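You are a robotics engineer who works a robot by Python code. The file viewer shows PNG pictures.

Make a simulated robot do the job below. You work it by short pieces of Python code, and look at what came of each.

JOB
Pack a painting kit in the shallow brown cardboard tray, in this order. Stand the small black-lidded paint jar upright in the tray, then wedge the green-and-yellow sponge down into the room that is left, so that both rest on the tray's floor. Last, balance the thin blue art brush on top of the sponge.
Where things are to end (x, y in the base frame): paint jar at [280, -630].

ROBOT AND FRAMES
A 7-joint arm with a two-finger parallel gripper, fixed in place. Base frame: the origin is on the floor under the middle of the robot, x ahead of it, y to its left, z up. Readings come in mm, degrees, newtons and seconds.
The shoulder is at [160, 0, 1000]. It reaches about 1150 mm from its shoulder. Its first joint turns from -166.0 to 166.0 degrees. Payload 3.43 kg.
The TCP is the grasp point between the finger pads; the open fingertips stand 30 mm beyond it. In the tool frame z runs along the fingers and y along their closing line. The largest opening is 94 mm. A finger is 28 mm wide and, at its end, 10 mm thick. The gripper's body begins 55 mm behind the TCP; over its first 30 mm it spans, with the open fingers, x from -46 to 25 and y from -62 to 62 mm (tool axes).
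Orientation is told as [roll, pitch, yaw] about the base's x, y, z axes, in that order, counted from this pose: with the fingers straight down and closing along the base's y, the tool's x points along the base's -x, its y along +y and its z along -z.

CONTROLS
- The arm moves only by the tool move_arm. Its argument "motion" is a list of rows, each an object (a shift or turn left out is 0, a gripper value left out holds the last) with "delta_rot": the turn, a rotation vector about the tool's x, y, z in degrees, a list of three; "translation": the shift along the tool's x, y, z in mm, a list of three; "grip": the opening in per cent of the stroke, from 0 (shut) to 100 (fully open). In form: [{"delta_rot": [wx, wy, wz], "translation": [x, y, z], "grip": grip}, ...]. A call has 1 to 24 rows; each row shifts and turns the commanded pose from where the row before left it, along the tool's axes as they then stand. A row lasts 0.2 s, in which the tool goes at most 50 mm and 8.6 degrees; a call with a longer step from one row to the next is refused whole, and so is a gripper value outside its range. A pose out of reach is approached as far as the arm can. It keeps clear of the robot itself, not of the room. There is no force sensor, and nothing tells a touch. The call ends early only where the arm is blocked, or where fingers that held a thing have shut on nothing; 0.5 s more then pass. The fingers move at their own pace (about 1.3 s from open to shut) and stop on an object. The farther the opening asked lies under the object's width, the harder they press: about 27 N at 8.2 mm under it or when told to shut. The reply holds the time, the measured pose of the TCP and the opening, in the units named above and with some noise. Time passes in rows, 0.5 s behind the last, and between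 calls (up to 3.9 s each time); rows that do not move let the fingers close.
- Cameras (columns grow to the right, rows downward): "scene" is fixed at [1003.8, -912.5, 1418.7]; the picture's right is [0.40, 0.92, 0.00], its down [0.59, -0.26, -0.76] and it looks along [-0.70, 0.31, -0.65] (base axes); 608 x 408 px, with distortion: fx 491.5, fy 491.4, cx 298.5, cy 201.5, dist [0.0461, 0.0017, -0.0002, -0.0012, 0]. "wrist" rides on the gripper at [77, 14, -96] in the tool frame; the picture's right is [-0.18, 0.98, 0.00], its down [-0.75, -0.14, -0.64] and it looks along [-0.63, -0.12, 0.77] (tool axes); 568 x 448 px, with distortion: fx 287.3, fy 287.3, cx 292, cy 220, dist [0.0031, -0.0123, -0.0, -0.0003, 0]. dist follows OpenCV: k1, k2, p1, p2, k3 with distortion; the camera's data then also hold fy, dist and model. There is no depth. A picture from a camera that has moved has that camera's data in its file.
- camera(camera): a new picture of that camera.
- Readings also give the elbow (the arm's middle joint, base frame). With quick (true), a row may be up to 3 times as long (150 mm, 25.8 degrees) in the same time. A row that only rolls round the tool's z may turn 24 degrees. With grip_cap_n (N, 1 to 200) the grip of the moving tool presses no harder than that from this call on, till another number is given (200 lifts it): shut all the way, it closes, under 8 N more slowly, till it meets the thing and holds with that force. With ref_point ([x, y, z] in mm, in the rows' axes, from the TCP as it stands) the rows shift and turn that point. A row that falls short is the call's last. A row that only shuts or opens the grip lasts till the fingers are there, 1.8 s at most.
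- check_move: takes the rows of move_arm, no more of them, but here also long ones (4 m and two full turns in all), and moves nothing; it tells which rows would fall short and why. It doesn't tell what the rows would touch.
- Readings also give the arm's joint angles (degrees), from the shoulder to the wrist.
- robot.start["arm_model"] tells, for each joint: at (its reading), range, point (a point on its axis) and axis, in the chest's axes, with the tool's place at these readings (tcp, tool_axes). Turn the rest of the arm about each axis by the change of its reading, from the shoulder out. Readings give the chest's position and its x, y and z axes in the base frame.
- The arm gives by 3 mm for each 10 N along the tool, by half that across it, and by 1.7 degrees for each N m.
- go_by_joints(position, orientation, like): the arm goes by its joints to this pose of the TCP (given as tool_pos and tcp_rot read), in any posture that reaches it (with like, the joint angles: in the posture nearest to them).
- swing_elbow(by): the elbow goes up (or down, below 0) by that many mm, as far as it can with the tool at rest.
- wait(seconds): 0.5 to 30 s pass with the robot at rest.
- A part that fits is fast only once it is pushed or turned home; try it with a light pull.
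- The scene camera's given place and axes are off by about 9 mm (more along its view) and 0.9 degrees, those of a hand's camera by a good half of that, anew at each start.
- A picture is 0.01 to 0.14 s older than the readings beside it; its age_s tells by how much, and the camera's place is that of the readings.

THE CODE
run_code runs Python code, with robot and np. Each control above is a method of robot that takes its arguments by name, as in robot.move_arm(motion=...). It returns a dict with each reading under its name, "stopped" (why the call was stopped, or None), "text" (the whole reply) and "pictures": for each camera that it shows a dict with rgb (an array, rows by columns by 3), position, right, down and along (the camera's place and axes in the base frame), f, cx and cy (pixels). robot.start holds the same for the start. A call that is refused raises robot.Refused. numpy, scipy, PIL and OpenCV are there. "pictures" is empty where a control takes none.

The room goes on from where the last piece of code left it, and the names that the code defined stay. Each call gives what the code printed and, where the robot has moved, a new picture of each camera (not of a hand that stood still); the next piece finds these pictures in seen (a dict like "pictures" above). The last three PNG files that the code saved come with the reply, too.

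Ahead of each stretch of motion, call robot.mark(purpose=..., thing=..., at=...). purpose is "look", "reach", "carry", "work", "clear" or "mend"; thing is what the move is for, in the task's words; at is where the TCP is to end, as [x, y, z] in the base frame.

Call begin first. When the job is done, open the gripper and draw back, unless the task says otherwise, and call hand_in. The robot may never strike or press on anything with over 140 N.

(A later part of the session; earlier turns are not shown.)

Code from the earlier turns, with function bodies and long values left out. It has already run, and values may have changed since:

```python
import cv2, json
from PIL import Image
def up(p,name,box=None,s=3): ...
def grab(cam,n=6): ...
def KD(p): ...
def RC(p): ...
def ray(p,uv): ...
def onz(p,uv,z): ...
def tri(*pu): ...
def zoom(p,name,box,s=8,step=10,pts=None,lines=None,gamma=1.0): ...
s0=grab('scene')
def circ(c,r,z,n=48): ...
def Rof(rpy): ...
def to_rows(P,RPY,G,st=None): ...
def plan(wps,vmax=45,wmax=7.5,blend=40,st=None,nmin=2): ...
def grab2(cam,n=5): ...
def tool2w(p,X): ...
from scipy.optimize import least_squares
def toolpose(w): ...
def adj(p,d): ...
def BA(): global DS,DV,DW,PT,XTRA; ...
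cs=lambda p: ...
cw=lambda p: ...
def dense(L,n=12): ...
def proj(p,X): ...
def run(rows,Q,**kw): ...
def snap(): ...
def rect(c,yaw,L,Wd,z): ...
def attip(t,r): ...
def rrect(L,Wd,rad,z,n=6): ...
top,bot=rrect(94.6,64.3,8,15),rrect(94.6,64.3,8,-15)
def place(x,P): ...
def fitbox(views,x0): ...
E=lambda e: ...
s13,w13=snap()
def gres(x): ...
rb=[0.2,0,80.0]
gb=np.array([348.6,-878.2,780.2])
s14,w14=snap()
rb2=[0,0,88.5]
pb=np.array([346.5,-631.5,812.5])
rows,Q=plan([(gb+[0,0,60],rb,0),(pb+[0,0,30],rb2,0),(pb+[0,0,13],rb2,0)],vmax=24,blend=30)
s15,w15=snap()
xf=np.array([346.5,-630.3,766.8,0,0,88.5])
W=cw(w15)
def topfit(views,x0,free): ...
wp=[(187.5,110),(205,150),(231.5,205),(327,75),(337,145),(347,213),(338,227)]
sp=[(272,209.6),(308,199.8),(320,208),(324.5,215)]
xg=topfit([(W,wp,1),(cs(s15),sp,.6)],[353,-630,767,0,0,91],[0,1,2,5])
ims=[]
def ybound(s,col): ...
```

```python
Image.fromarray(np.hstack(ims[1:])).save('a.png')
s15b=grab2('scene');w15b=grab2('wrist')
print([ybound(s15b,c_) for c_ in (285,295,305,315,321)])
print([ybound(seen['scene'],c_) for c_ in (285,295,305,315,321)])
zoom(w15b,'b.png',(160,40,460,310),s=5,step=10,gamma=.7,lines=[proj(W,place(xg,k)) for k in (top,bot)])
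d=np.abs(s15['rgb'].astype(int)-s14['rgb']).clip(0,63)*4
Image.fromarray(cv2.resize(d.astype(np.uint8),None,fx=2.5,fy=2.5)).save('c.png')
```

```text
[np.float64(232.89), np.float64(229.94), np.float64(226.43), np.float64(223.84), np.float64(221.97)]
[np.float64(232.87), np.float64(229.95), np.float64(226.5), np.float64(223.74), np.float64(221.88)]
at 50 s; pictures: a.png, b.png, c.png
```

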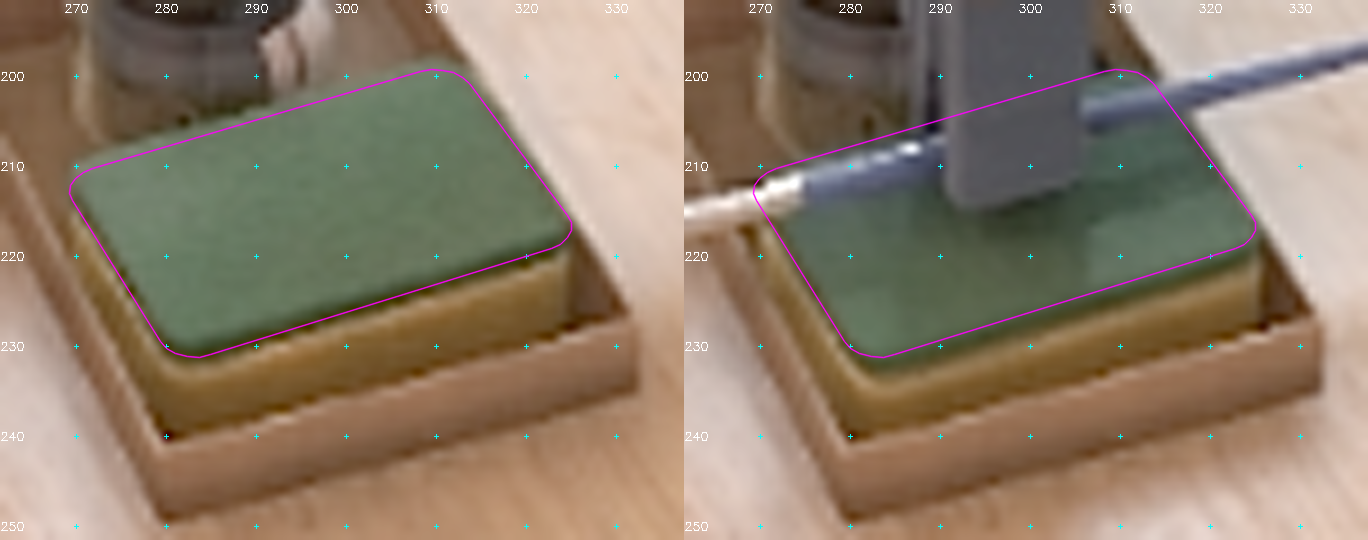

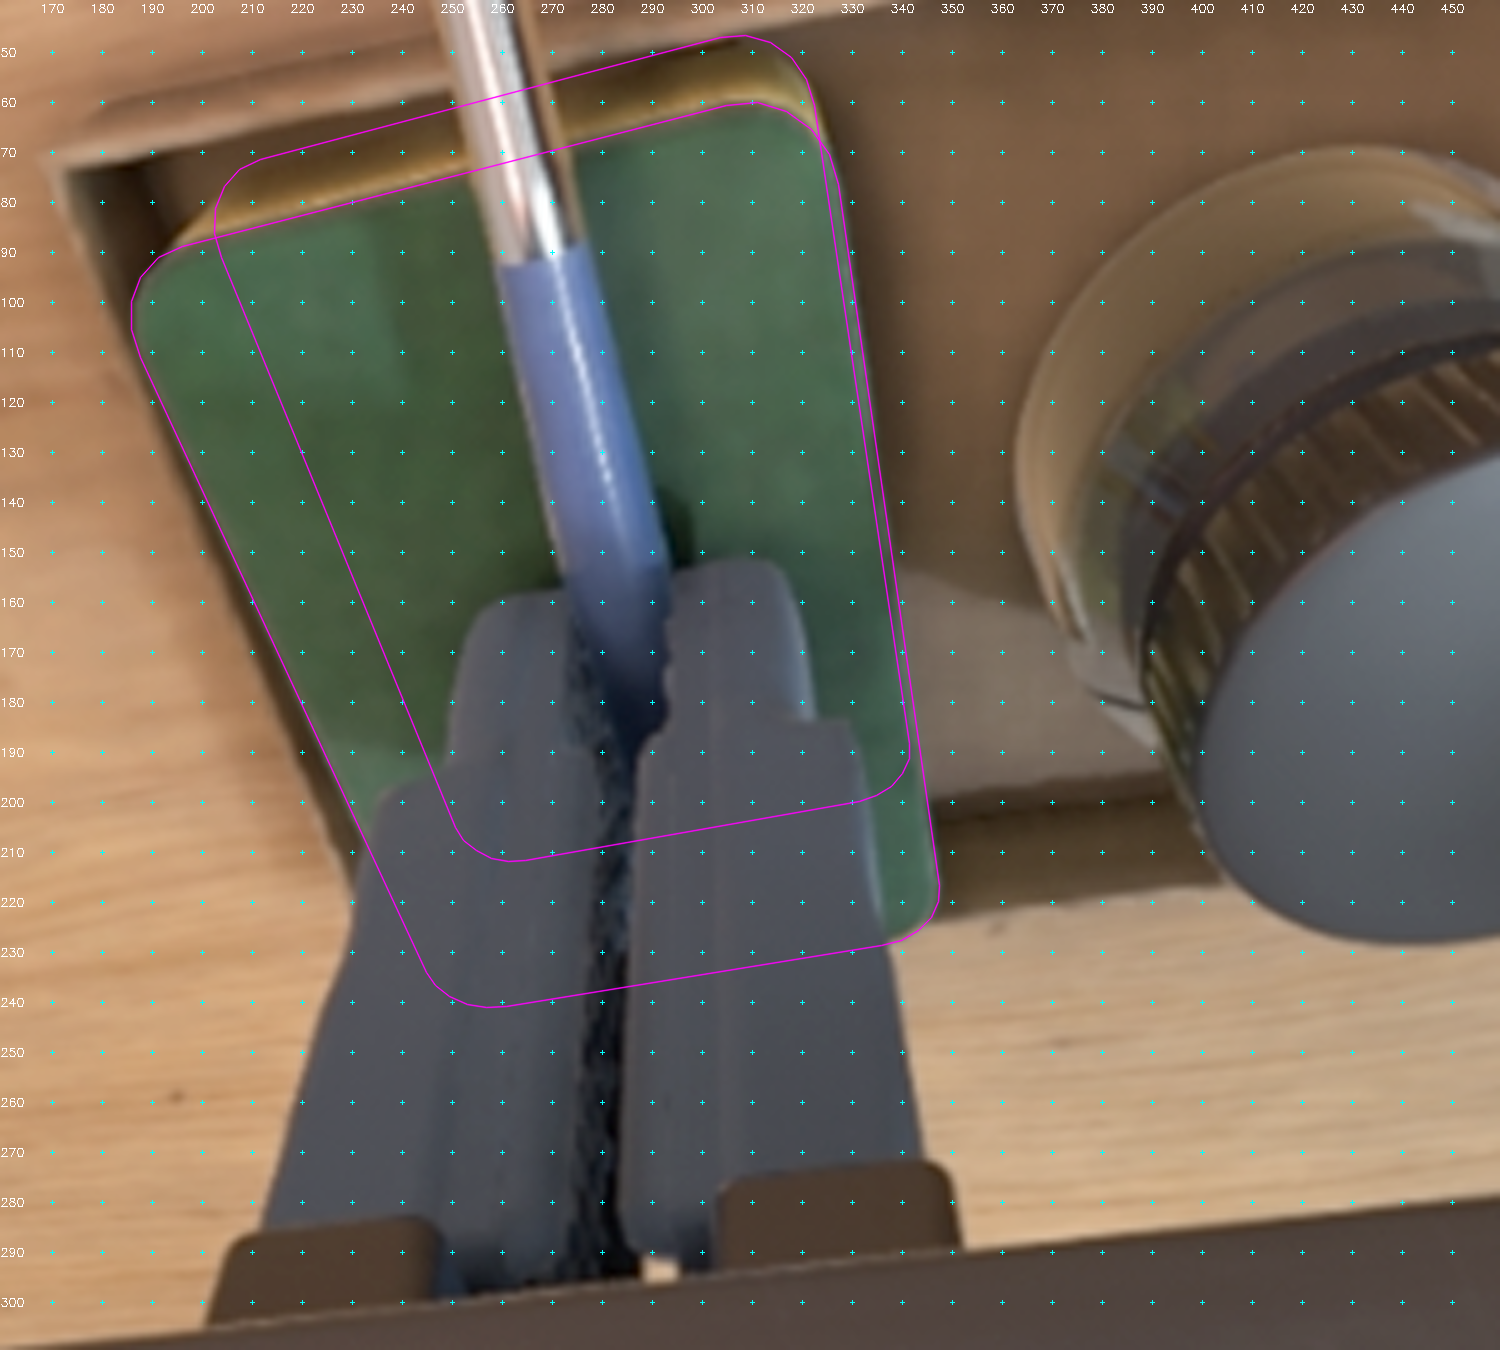

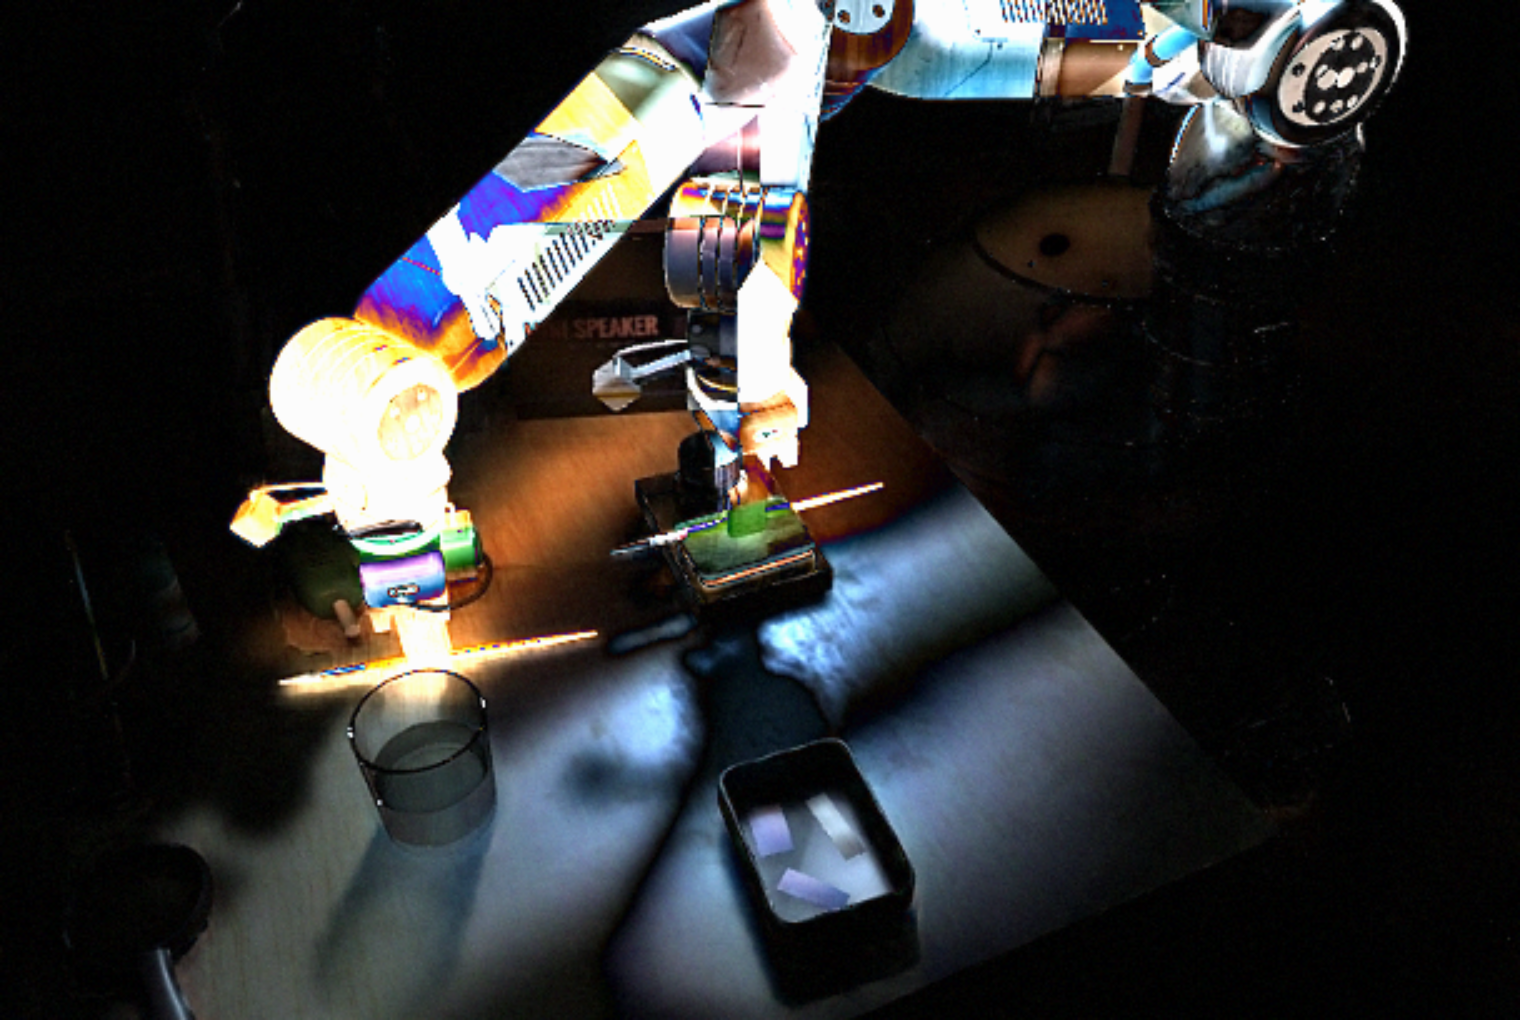

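```python
rb2=[0.2,0,90.0]
pb=np.array([352.3,-633.2,815.2])
robot.mark(purpose='carry',thing='art brush',at=pb.round().tolist())
rows,Q=plan([(pb+[0,0,4],rb2,0),(pb,rb2,0)],vmax=5,wmax=2,blend=3)
r=run(rows,Q)
robot.mark(purpose='clear',thing='art brush',at=[365,-615,930])
r=run([{'grip':20}],Q)
_=robot.camera(camera='scene')
s16,w16=snap()
zoom(s16,'a.png',(225,150,375,260),s=9,gamma=.6,step=10,lines=[proj(cs(s16),place(xg,top))])
zoom(w16,'b.png',(160,40,460,310),s=5,step=10,gamma=.7,lines=[proj(cw(w16),place(xg,top))])
```

```text
6 rows; stopped None
time: 51.2
tool_pos: [351.9, -633.5, 813.9]
tcp_rot: [0.0, 0.0, 89.8]
finger_gap: 7.8
joint angles: [107.0, 52.8, 49.5, 101.7, -51.2, 51.0, -123.5]
elbow: [69.7, -404.9, 1278.2]
joints allow a turn about the tool's z of: [360.0, -60.0]
1 rows; stopped None
time: 52.0
tool_pos: [352.1, -633.5, 814.0]
tcp_rot: [0.0, 0.0, 89.8]
finger_gap: 18.7
joint angles: [107.0, 52.8, 49.5, 101.7, -51.2, 51.0, -123.5]
elbow: [69.7, -404.9, 1278.2]
joints allow a turn about the tool's z of: [360.0, -60.0]
cmd [ 352.3 -633.2  815.2] [ 0.2  0.  90. ] now [ 350.7 -631.9  816. ] [-0.  -0.1 89.9]
at 52 s; pictures: scene, wrist, a.png, b.png
```

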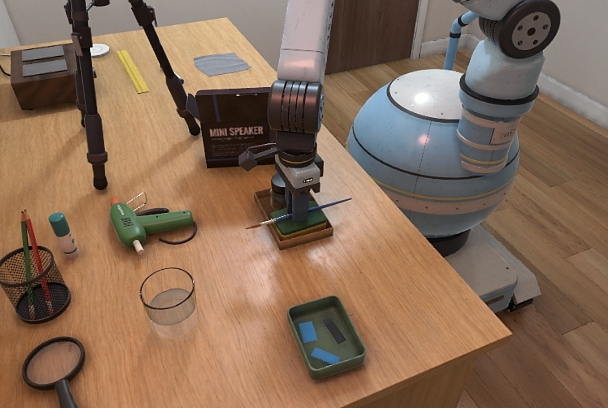

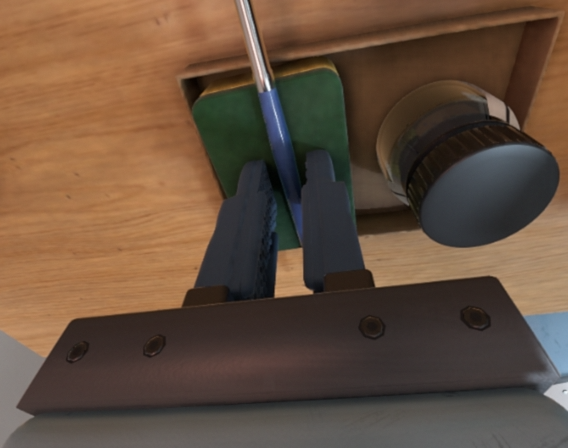

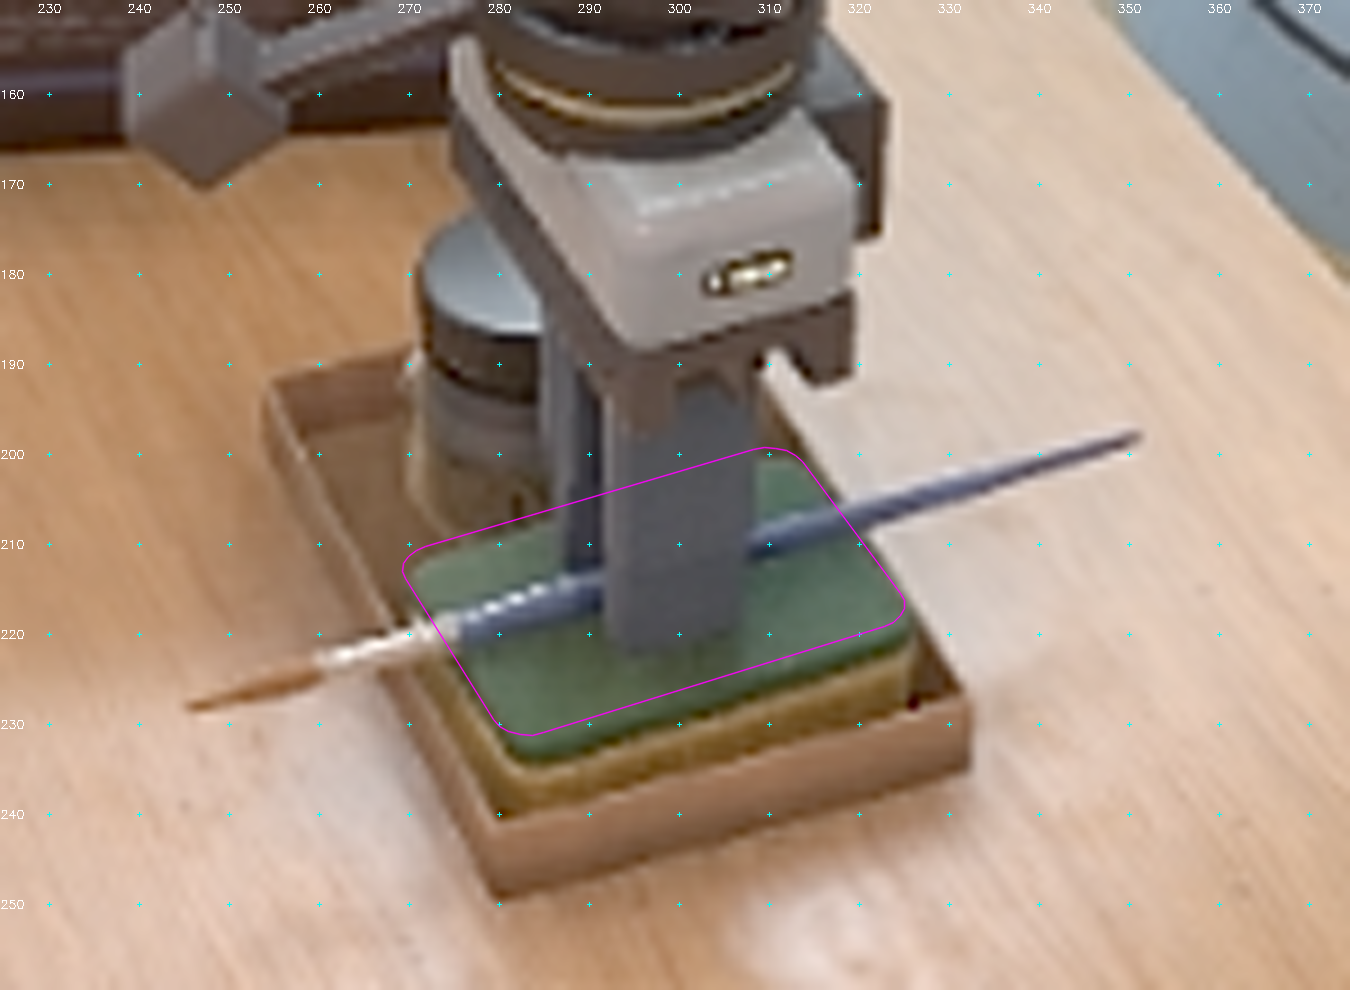

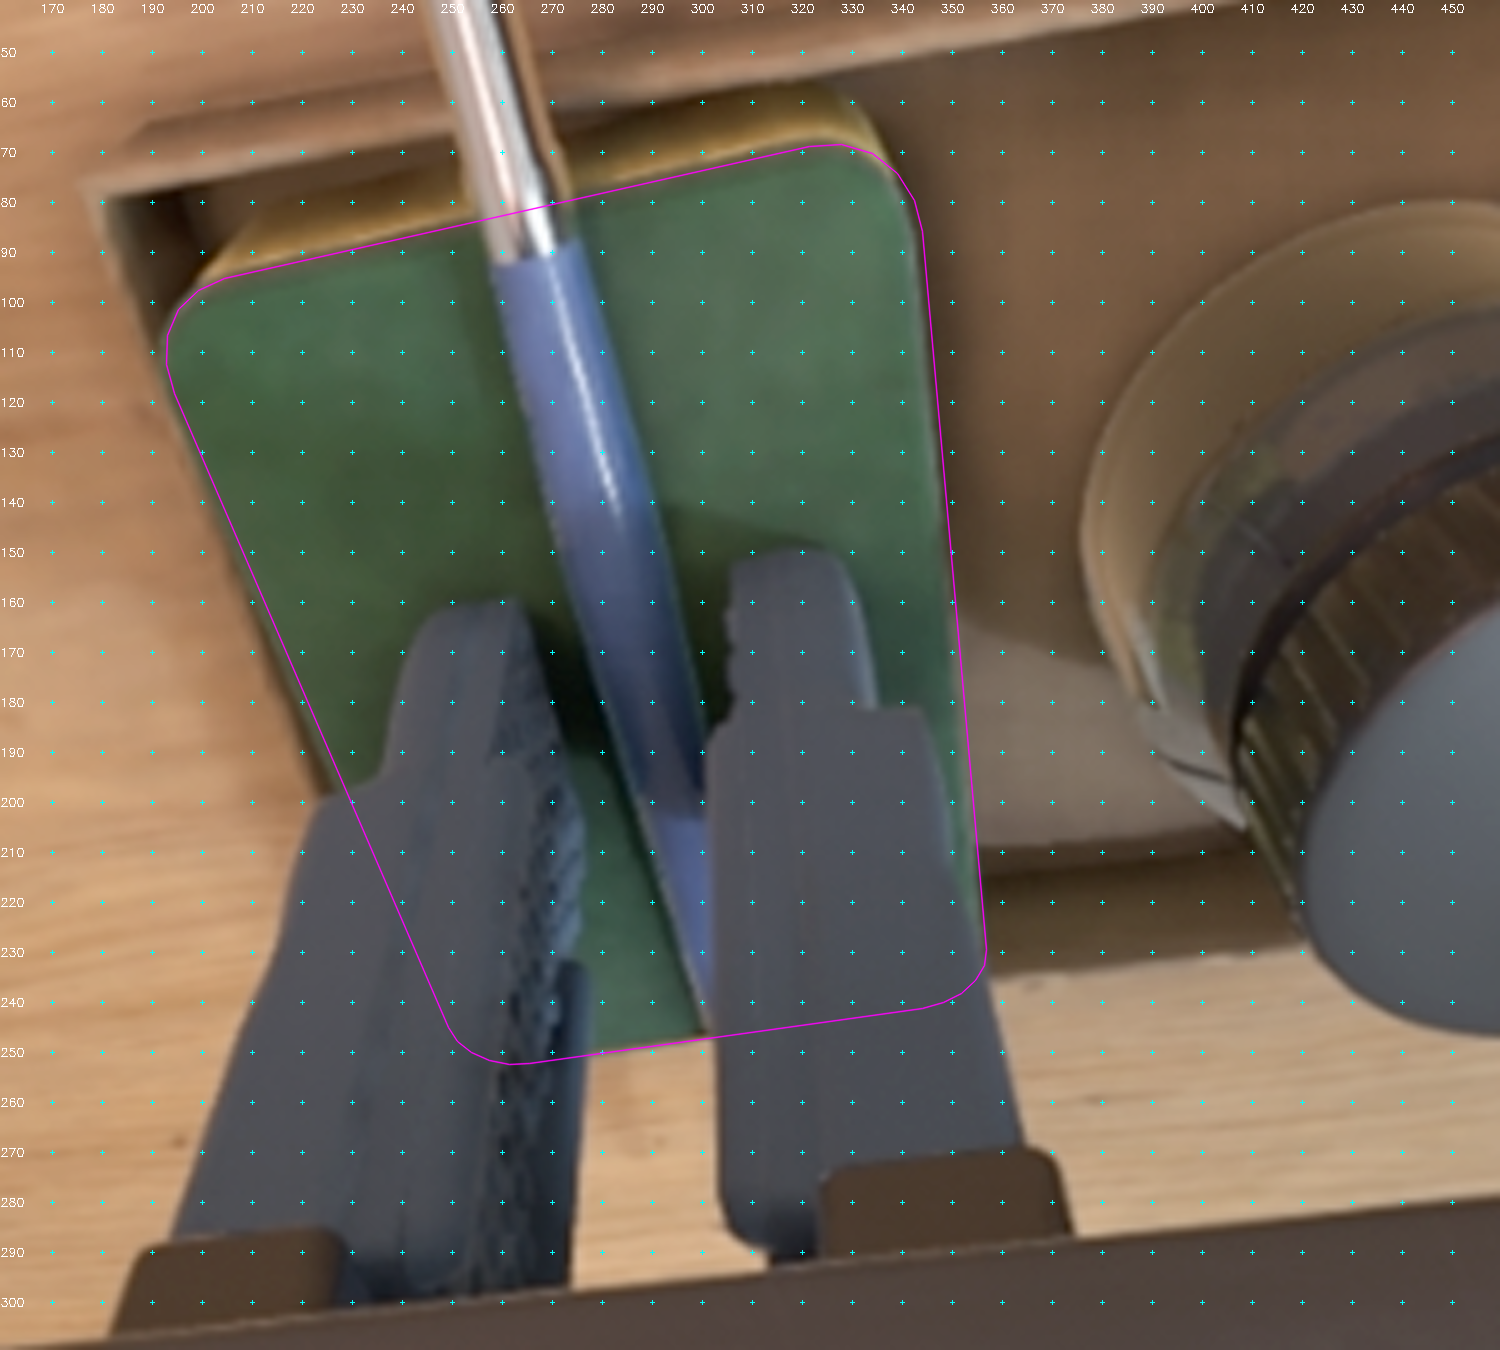

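```python
robot.mark(purpose='clear',thing='art brush',at=(pb+[0,0,150]).round().tolist())
rows,Q=plan([(pb+[0,0,60],rb2,30),(pb+[0,0,150],rb2,100)],vmax=22,blend=10)
r=run(rows,Q)
s17,w17=snap()
zoom(s17,'a.png',(225,150,375,260),s=9,gamma=.6,step=10)
up(w17,'b.png',box=(150,0,480,200),s=5)
```

```text
10 rows; stopped None
time: 54.5
tool_pos: [350.4, -633.0, 966.3]
tcp_rot: [0.0, 0.0, 89.8]
finger_gap: 94.1
joint angles: [112.3, 43.8, 59.0, 97.9, -41.7, 63.0, -130.1]
elbow: [58.2, -346.1, 1341.3]
joints allow a turn about the tool's z of: [360.0, -60.0]
cmd [ 352.3 -633.2  965.2] [ 0.2  0.  90. ] now [ 350.7 -631.9  966.3] [-0.1  0.1 90. ]
at 54 s; pictures: scene, wrist, a.png, b.png
```

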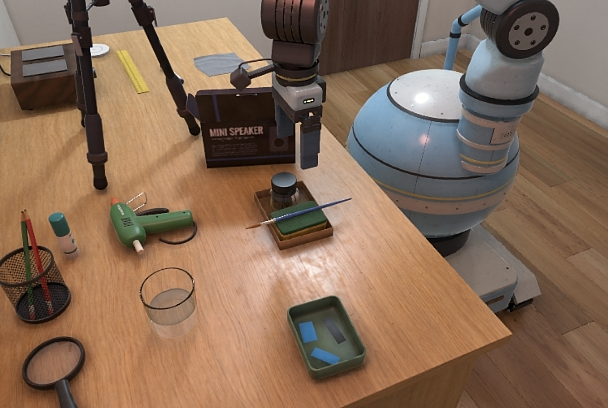

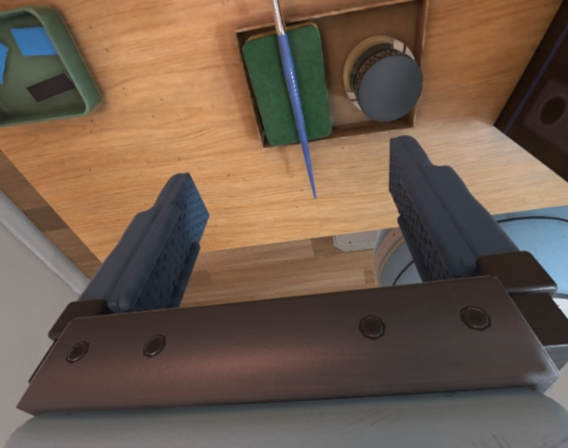

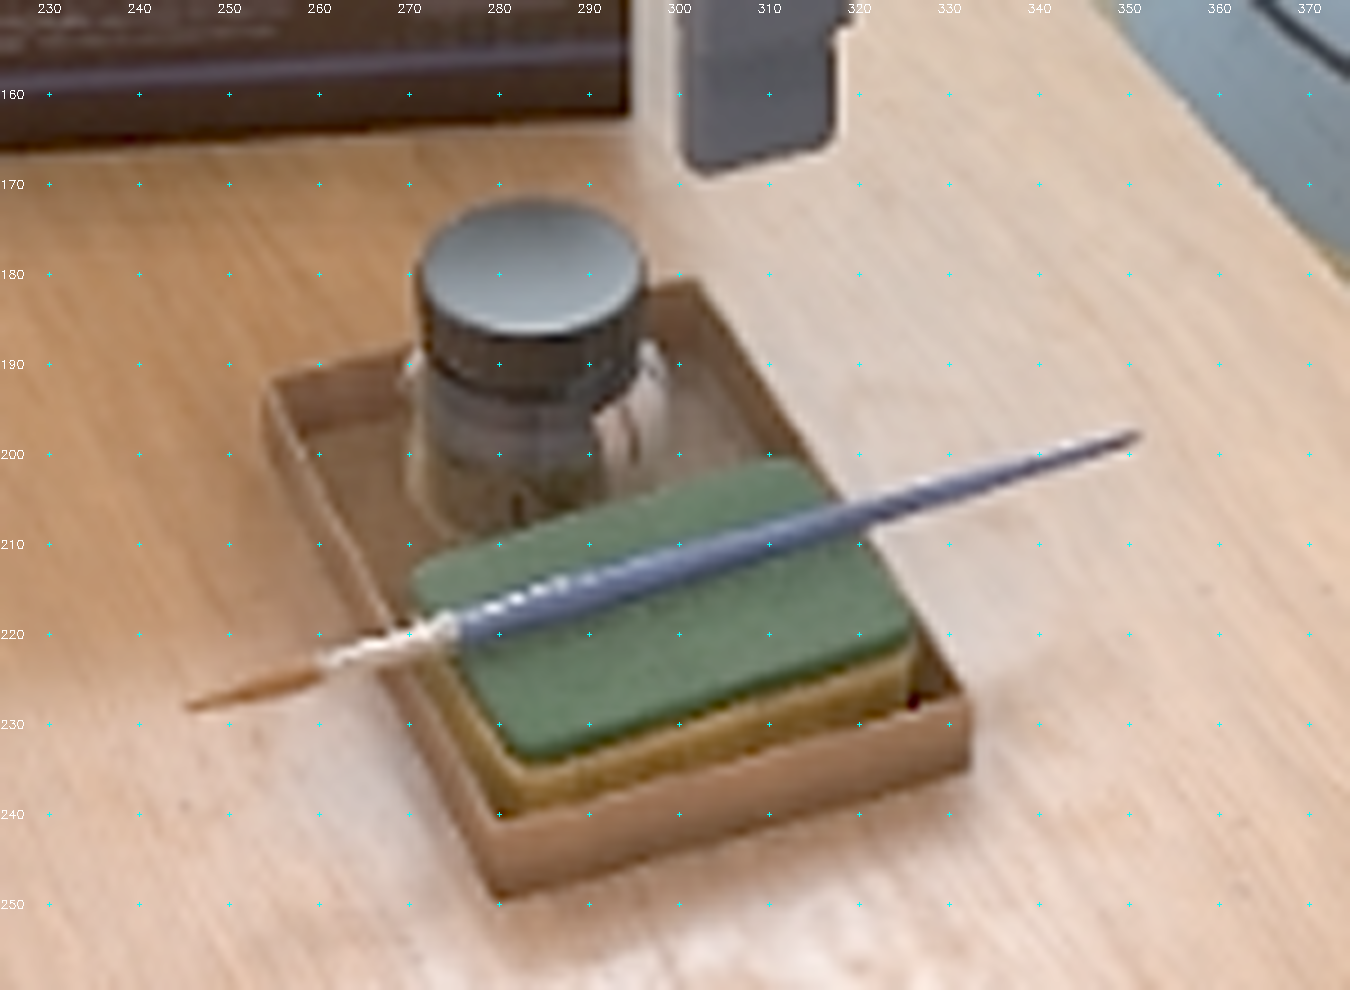

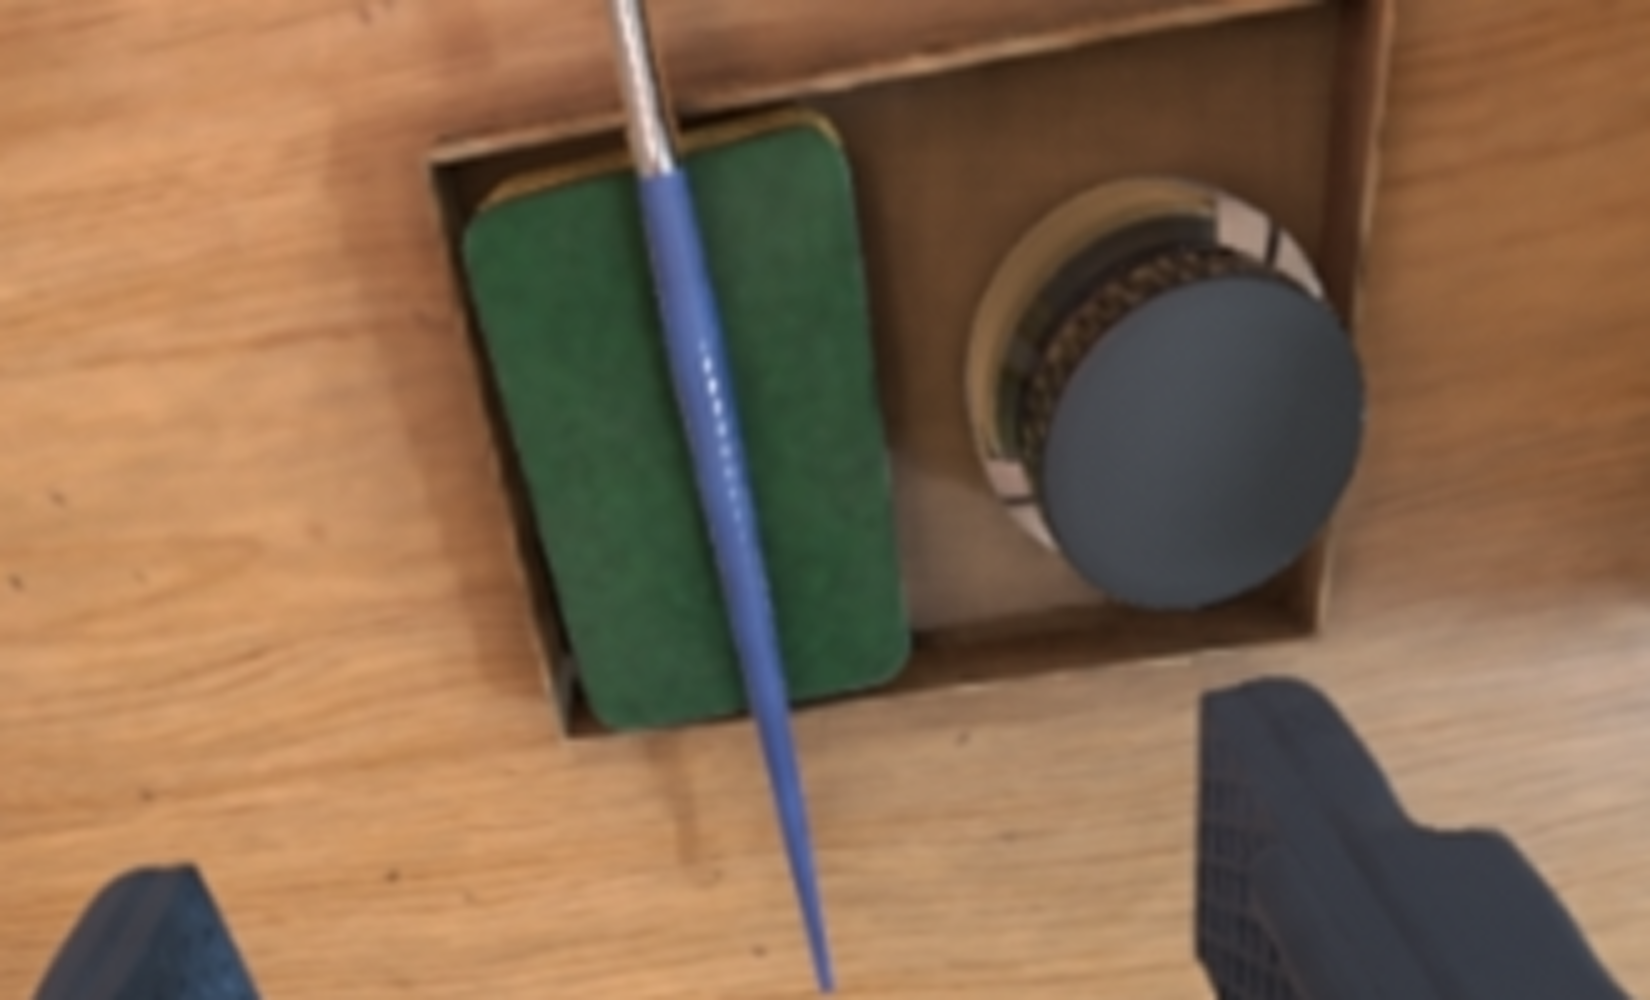

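```python
robot.wait(seconds=3)
s18,w18=snap()
for s in (s16,s17,s18): print([ybound(s,c_) for c_ in (285,295,305,315,321)])
W=cw(w18);Sx=cs(s18)
def lres(x): return [np.linalg.norm(onz(p,u,x[2])[:2]-x[:2])-25.2 for p,u in [(Sx,u) for u in [(270.8,180),(296.3,179),(283.5,171.6),(283.5,186.8)]]+[(W,u) for u in [(358.5,91),(422.8,79),(398,55),(384,121.5)]]]
print('jar lid',least_squares(lres,[276,-628,815]).x)
print('brush',tri((Sx,(351,198)),(W,(315,198))),tri((Sx,(275.5,219.5)),(W,(281.7,34.5))))
topfit([(W,[(242.5,49),(254,95),(267,138),(292,143.5),(322,137.5),(331.5,126),(326,80),(320,35)],1),(Sx,[(274,211.2),(290,206),(307,201),(322,210.5),(325.5,216)],.6)],[353,-630,768,0,0,91],[0,1,2,5])
Image.fromarray(cv2.resize(np.vstack([s0['rgb'],s18['rgb']]),None,fx=2,fy=2,interpolation=cv2.INTER_CUBIC)).save('a.png')
print(np.abs(w18['rgb'][:200,230:430].astype(int)-w17['rgb'][:200,230:430]).max())
```

```text
cmd [ 352.3 -633.2  965.2] [ 0.2  0.  90. ] now [ 350.7 -631.9  966.1] [-0.1  0.1 90. ]
[np.float64(233.65), np.float64(230.58), np.float64(227.61), np.float64(224.57), np.float64(222.68)]
[np.float64(233.69), np.float64(230.62), np.float64(227.38), np.float64(224.46), np.float64(222.61)]
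[np.float64(233.72), np.float64(230.64), np.float64(227.34), np.float64(224.46), np.float64(222.65)]
jar lid [ 272.3 -626.3  814. ]
brush (array([ 347.3, -510.8,  783.9]), [0.5, 0.5]) (array([ 351.7, -676.2,  788.4]), [0.3, 0.3])
[ 353.4 -629.7  768.9    0.     0.    91.4] [-0.8 -1.1 -0.3 -0.3 -0.1 -0.5 -1.  -1.   0.8  0.1  0.3 -0.6  0.3]
50
at 57 s; pictures: scene, wrist, a.png
```

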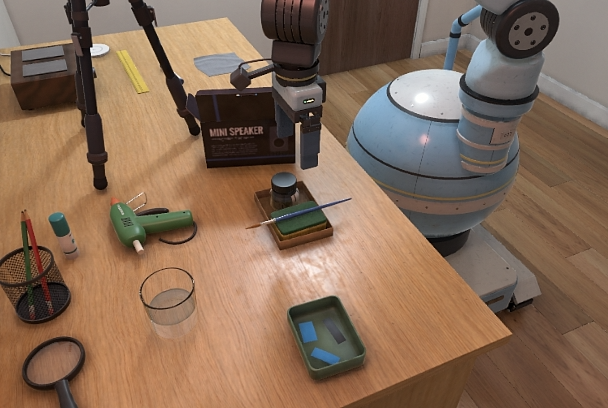

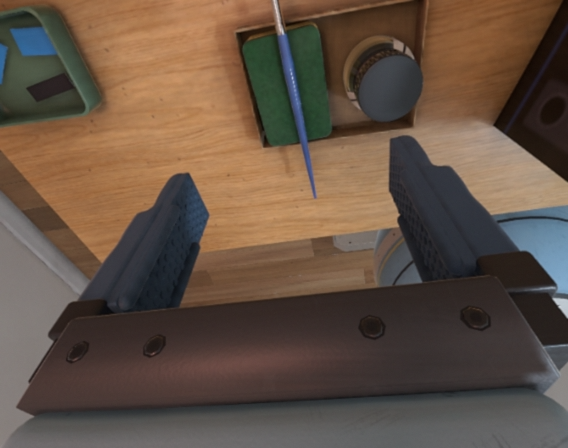

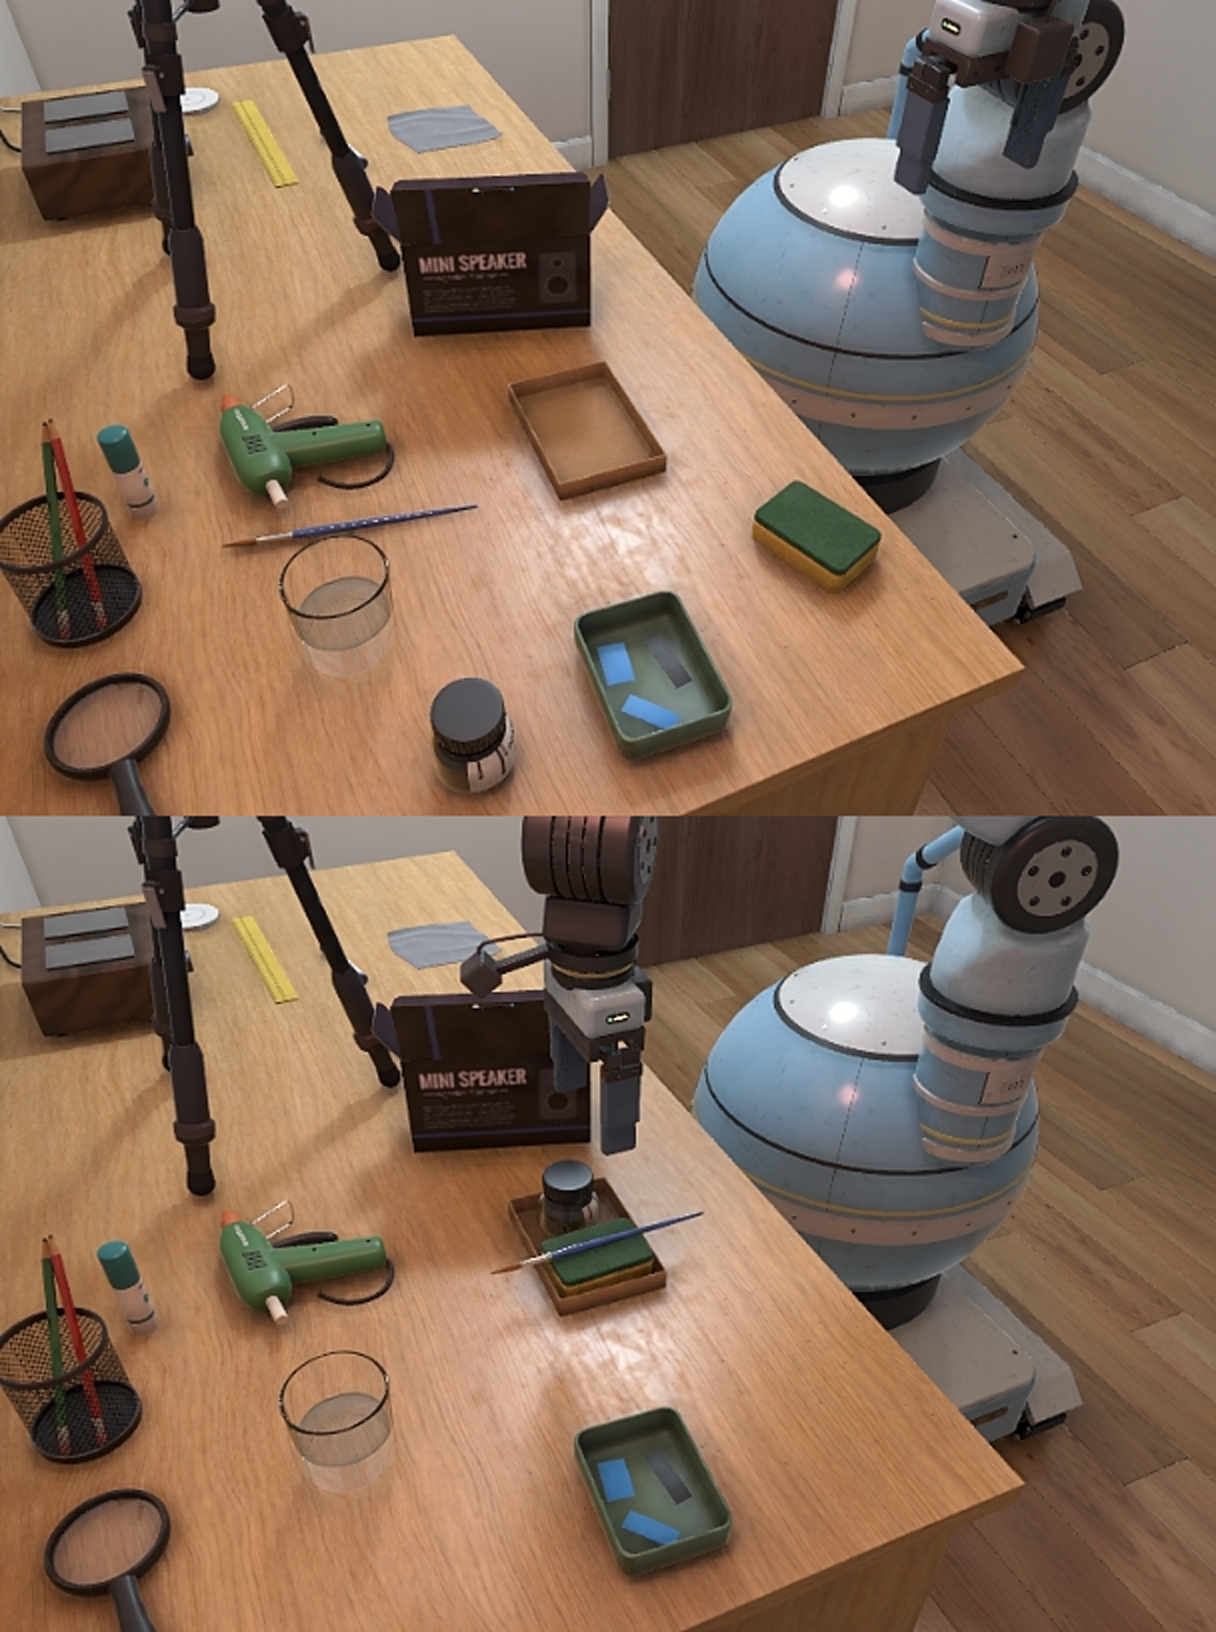

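Request:
hand_in()

```text
Handed in.
```

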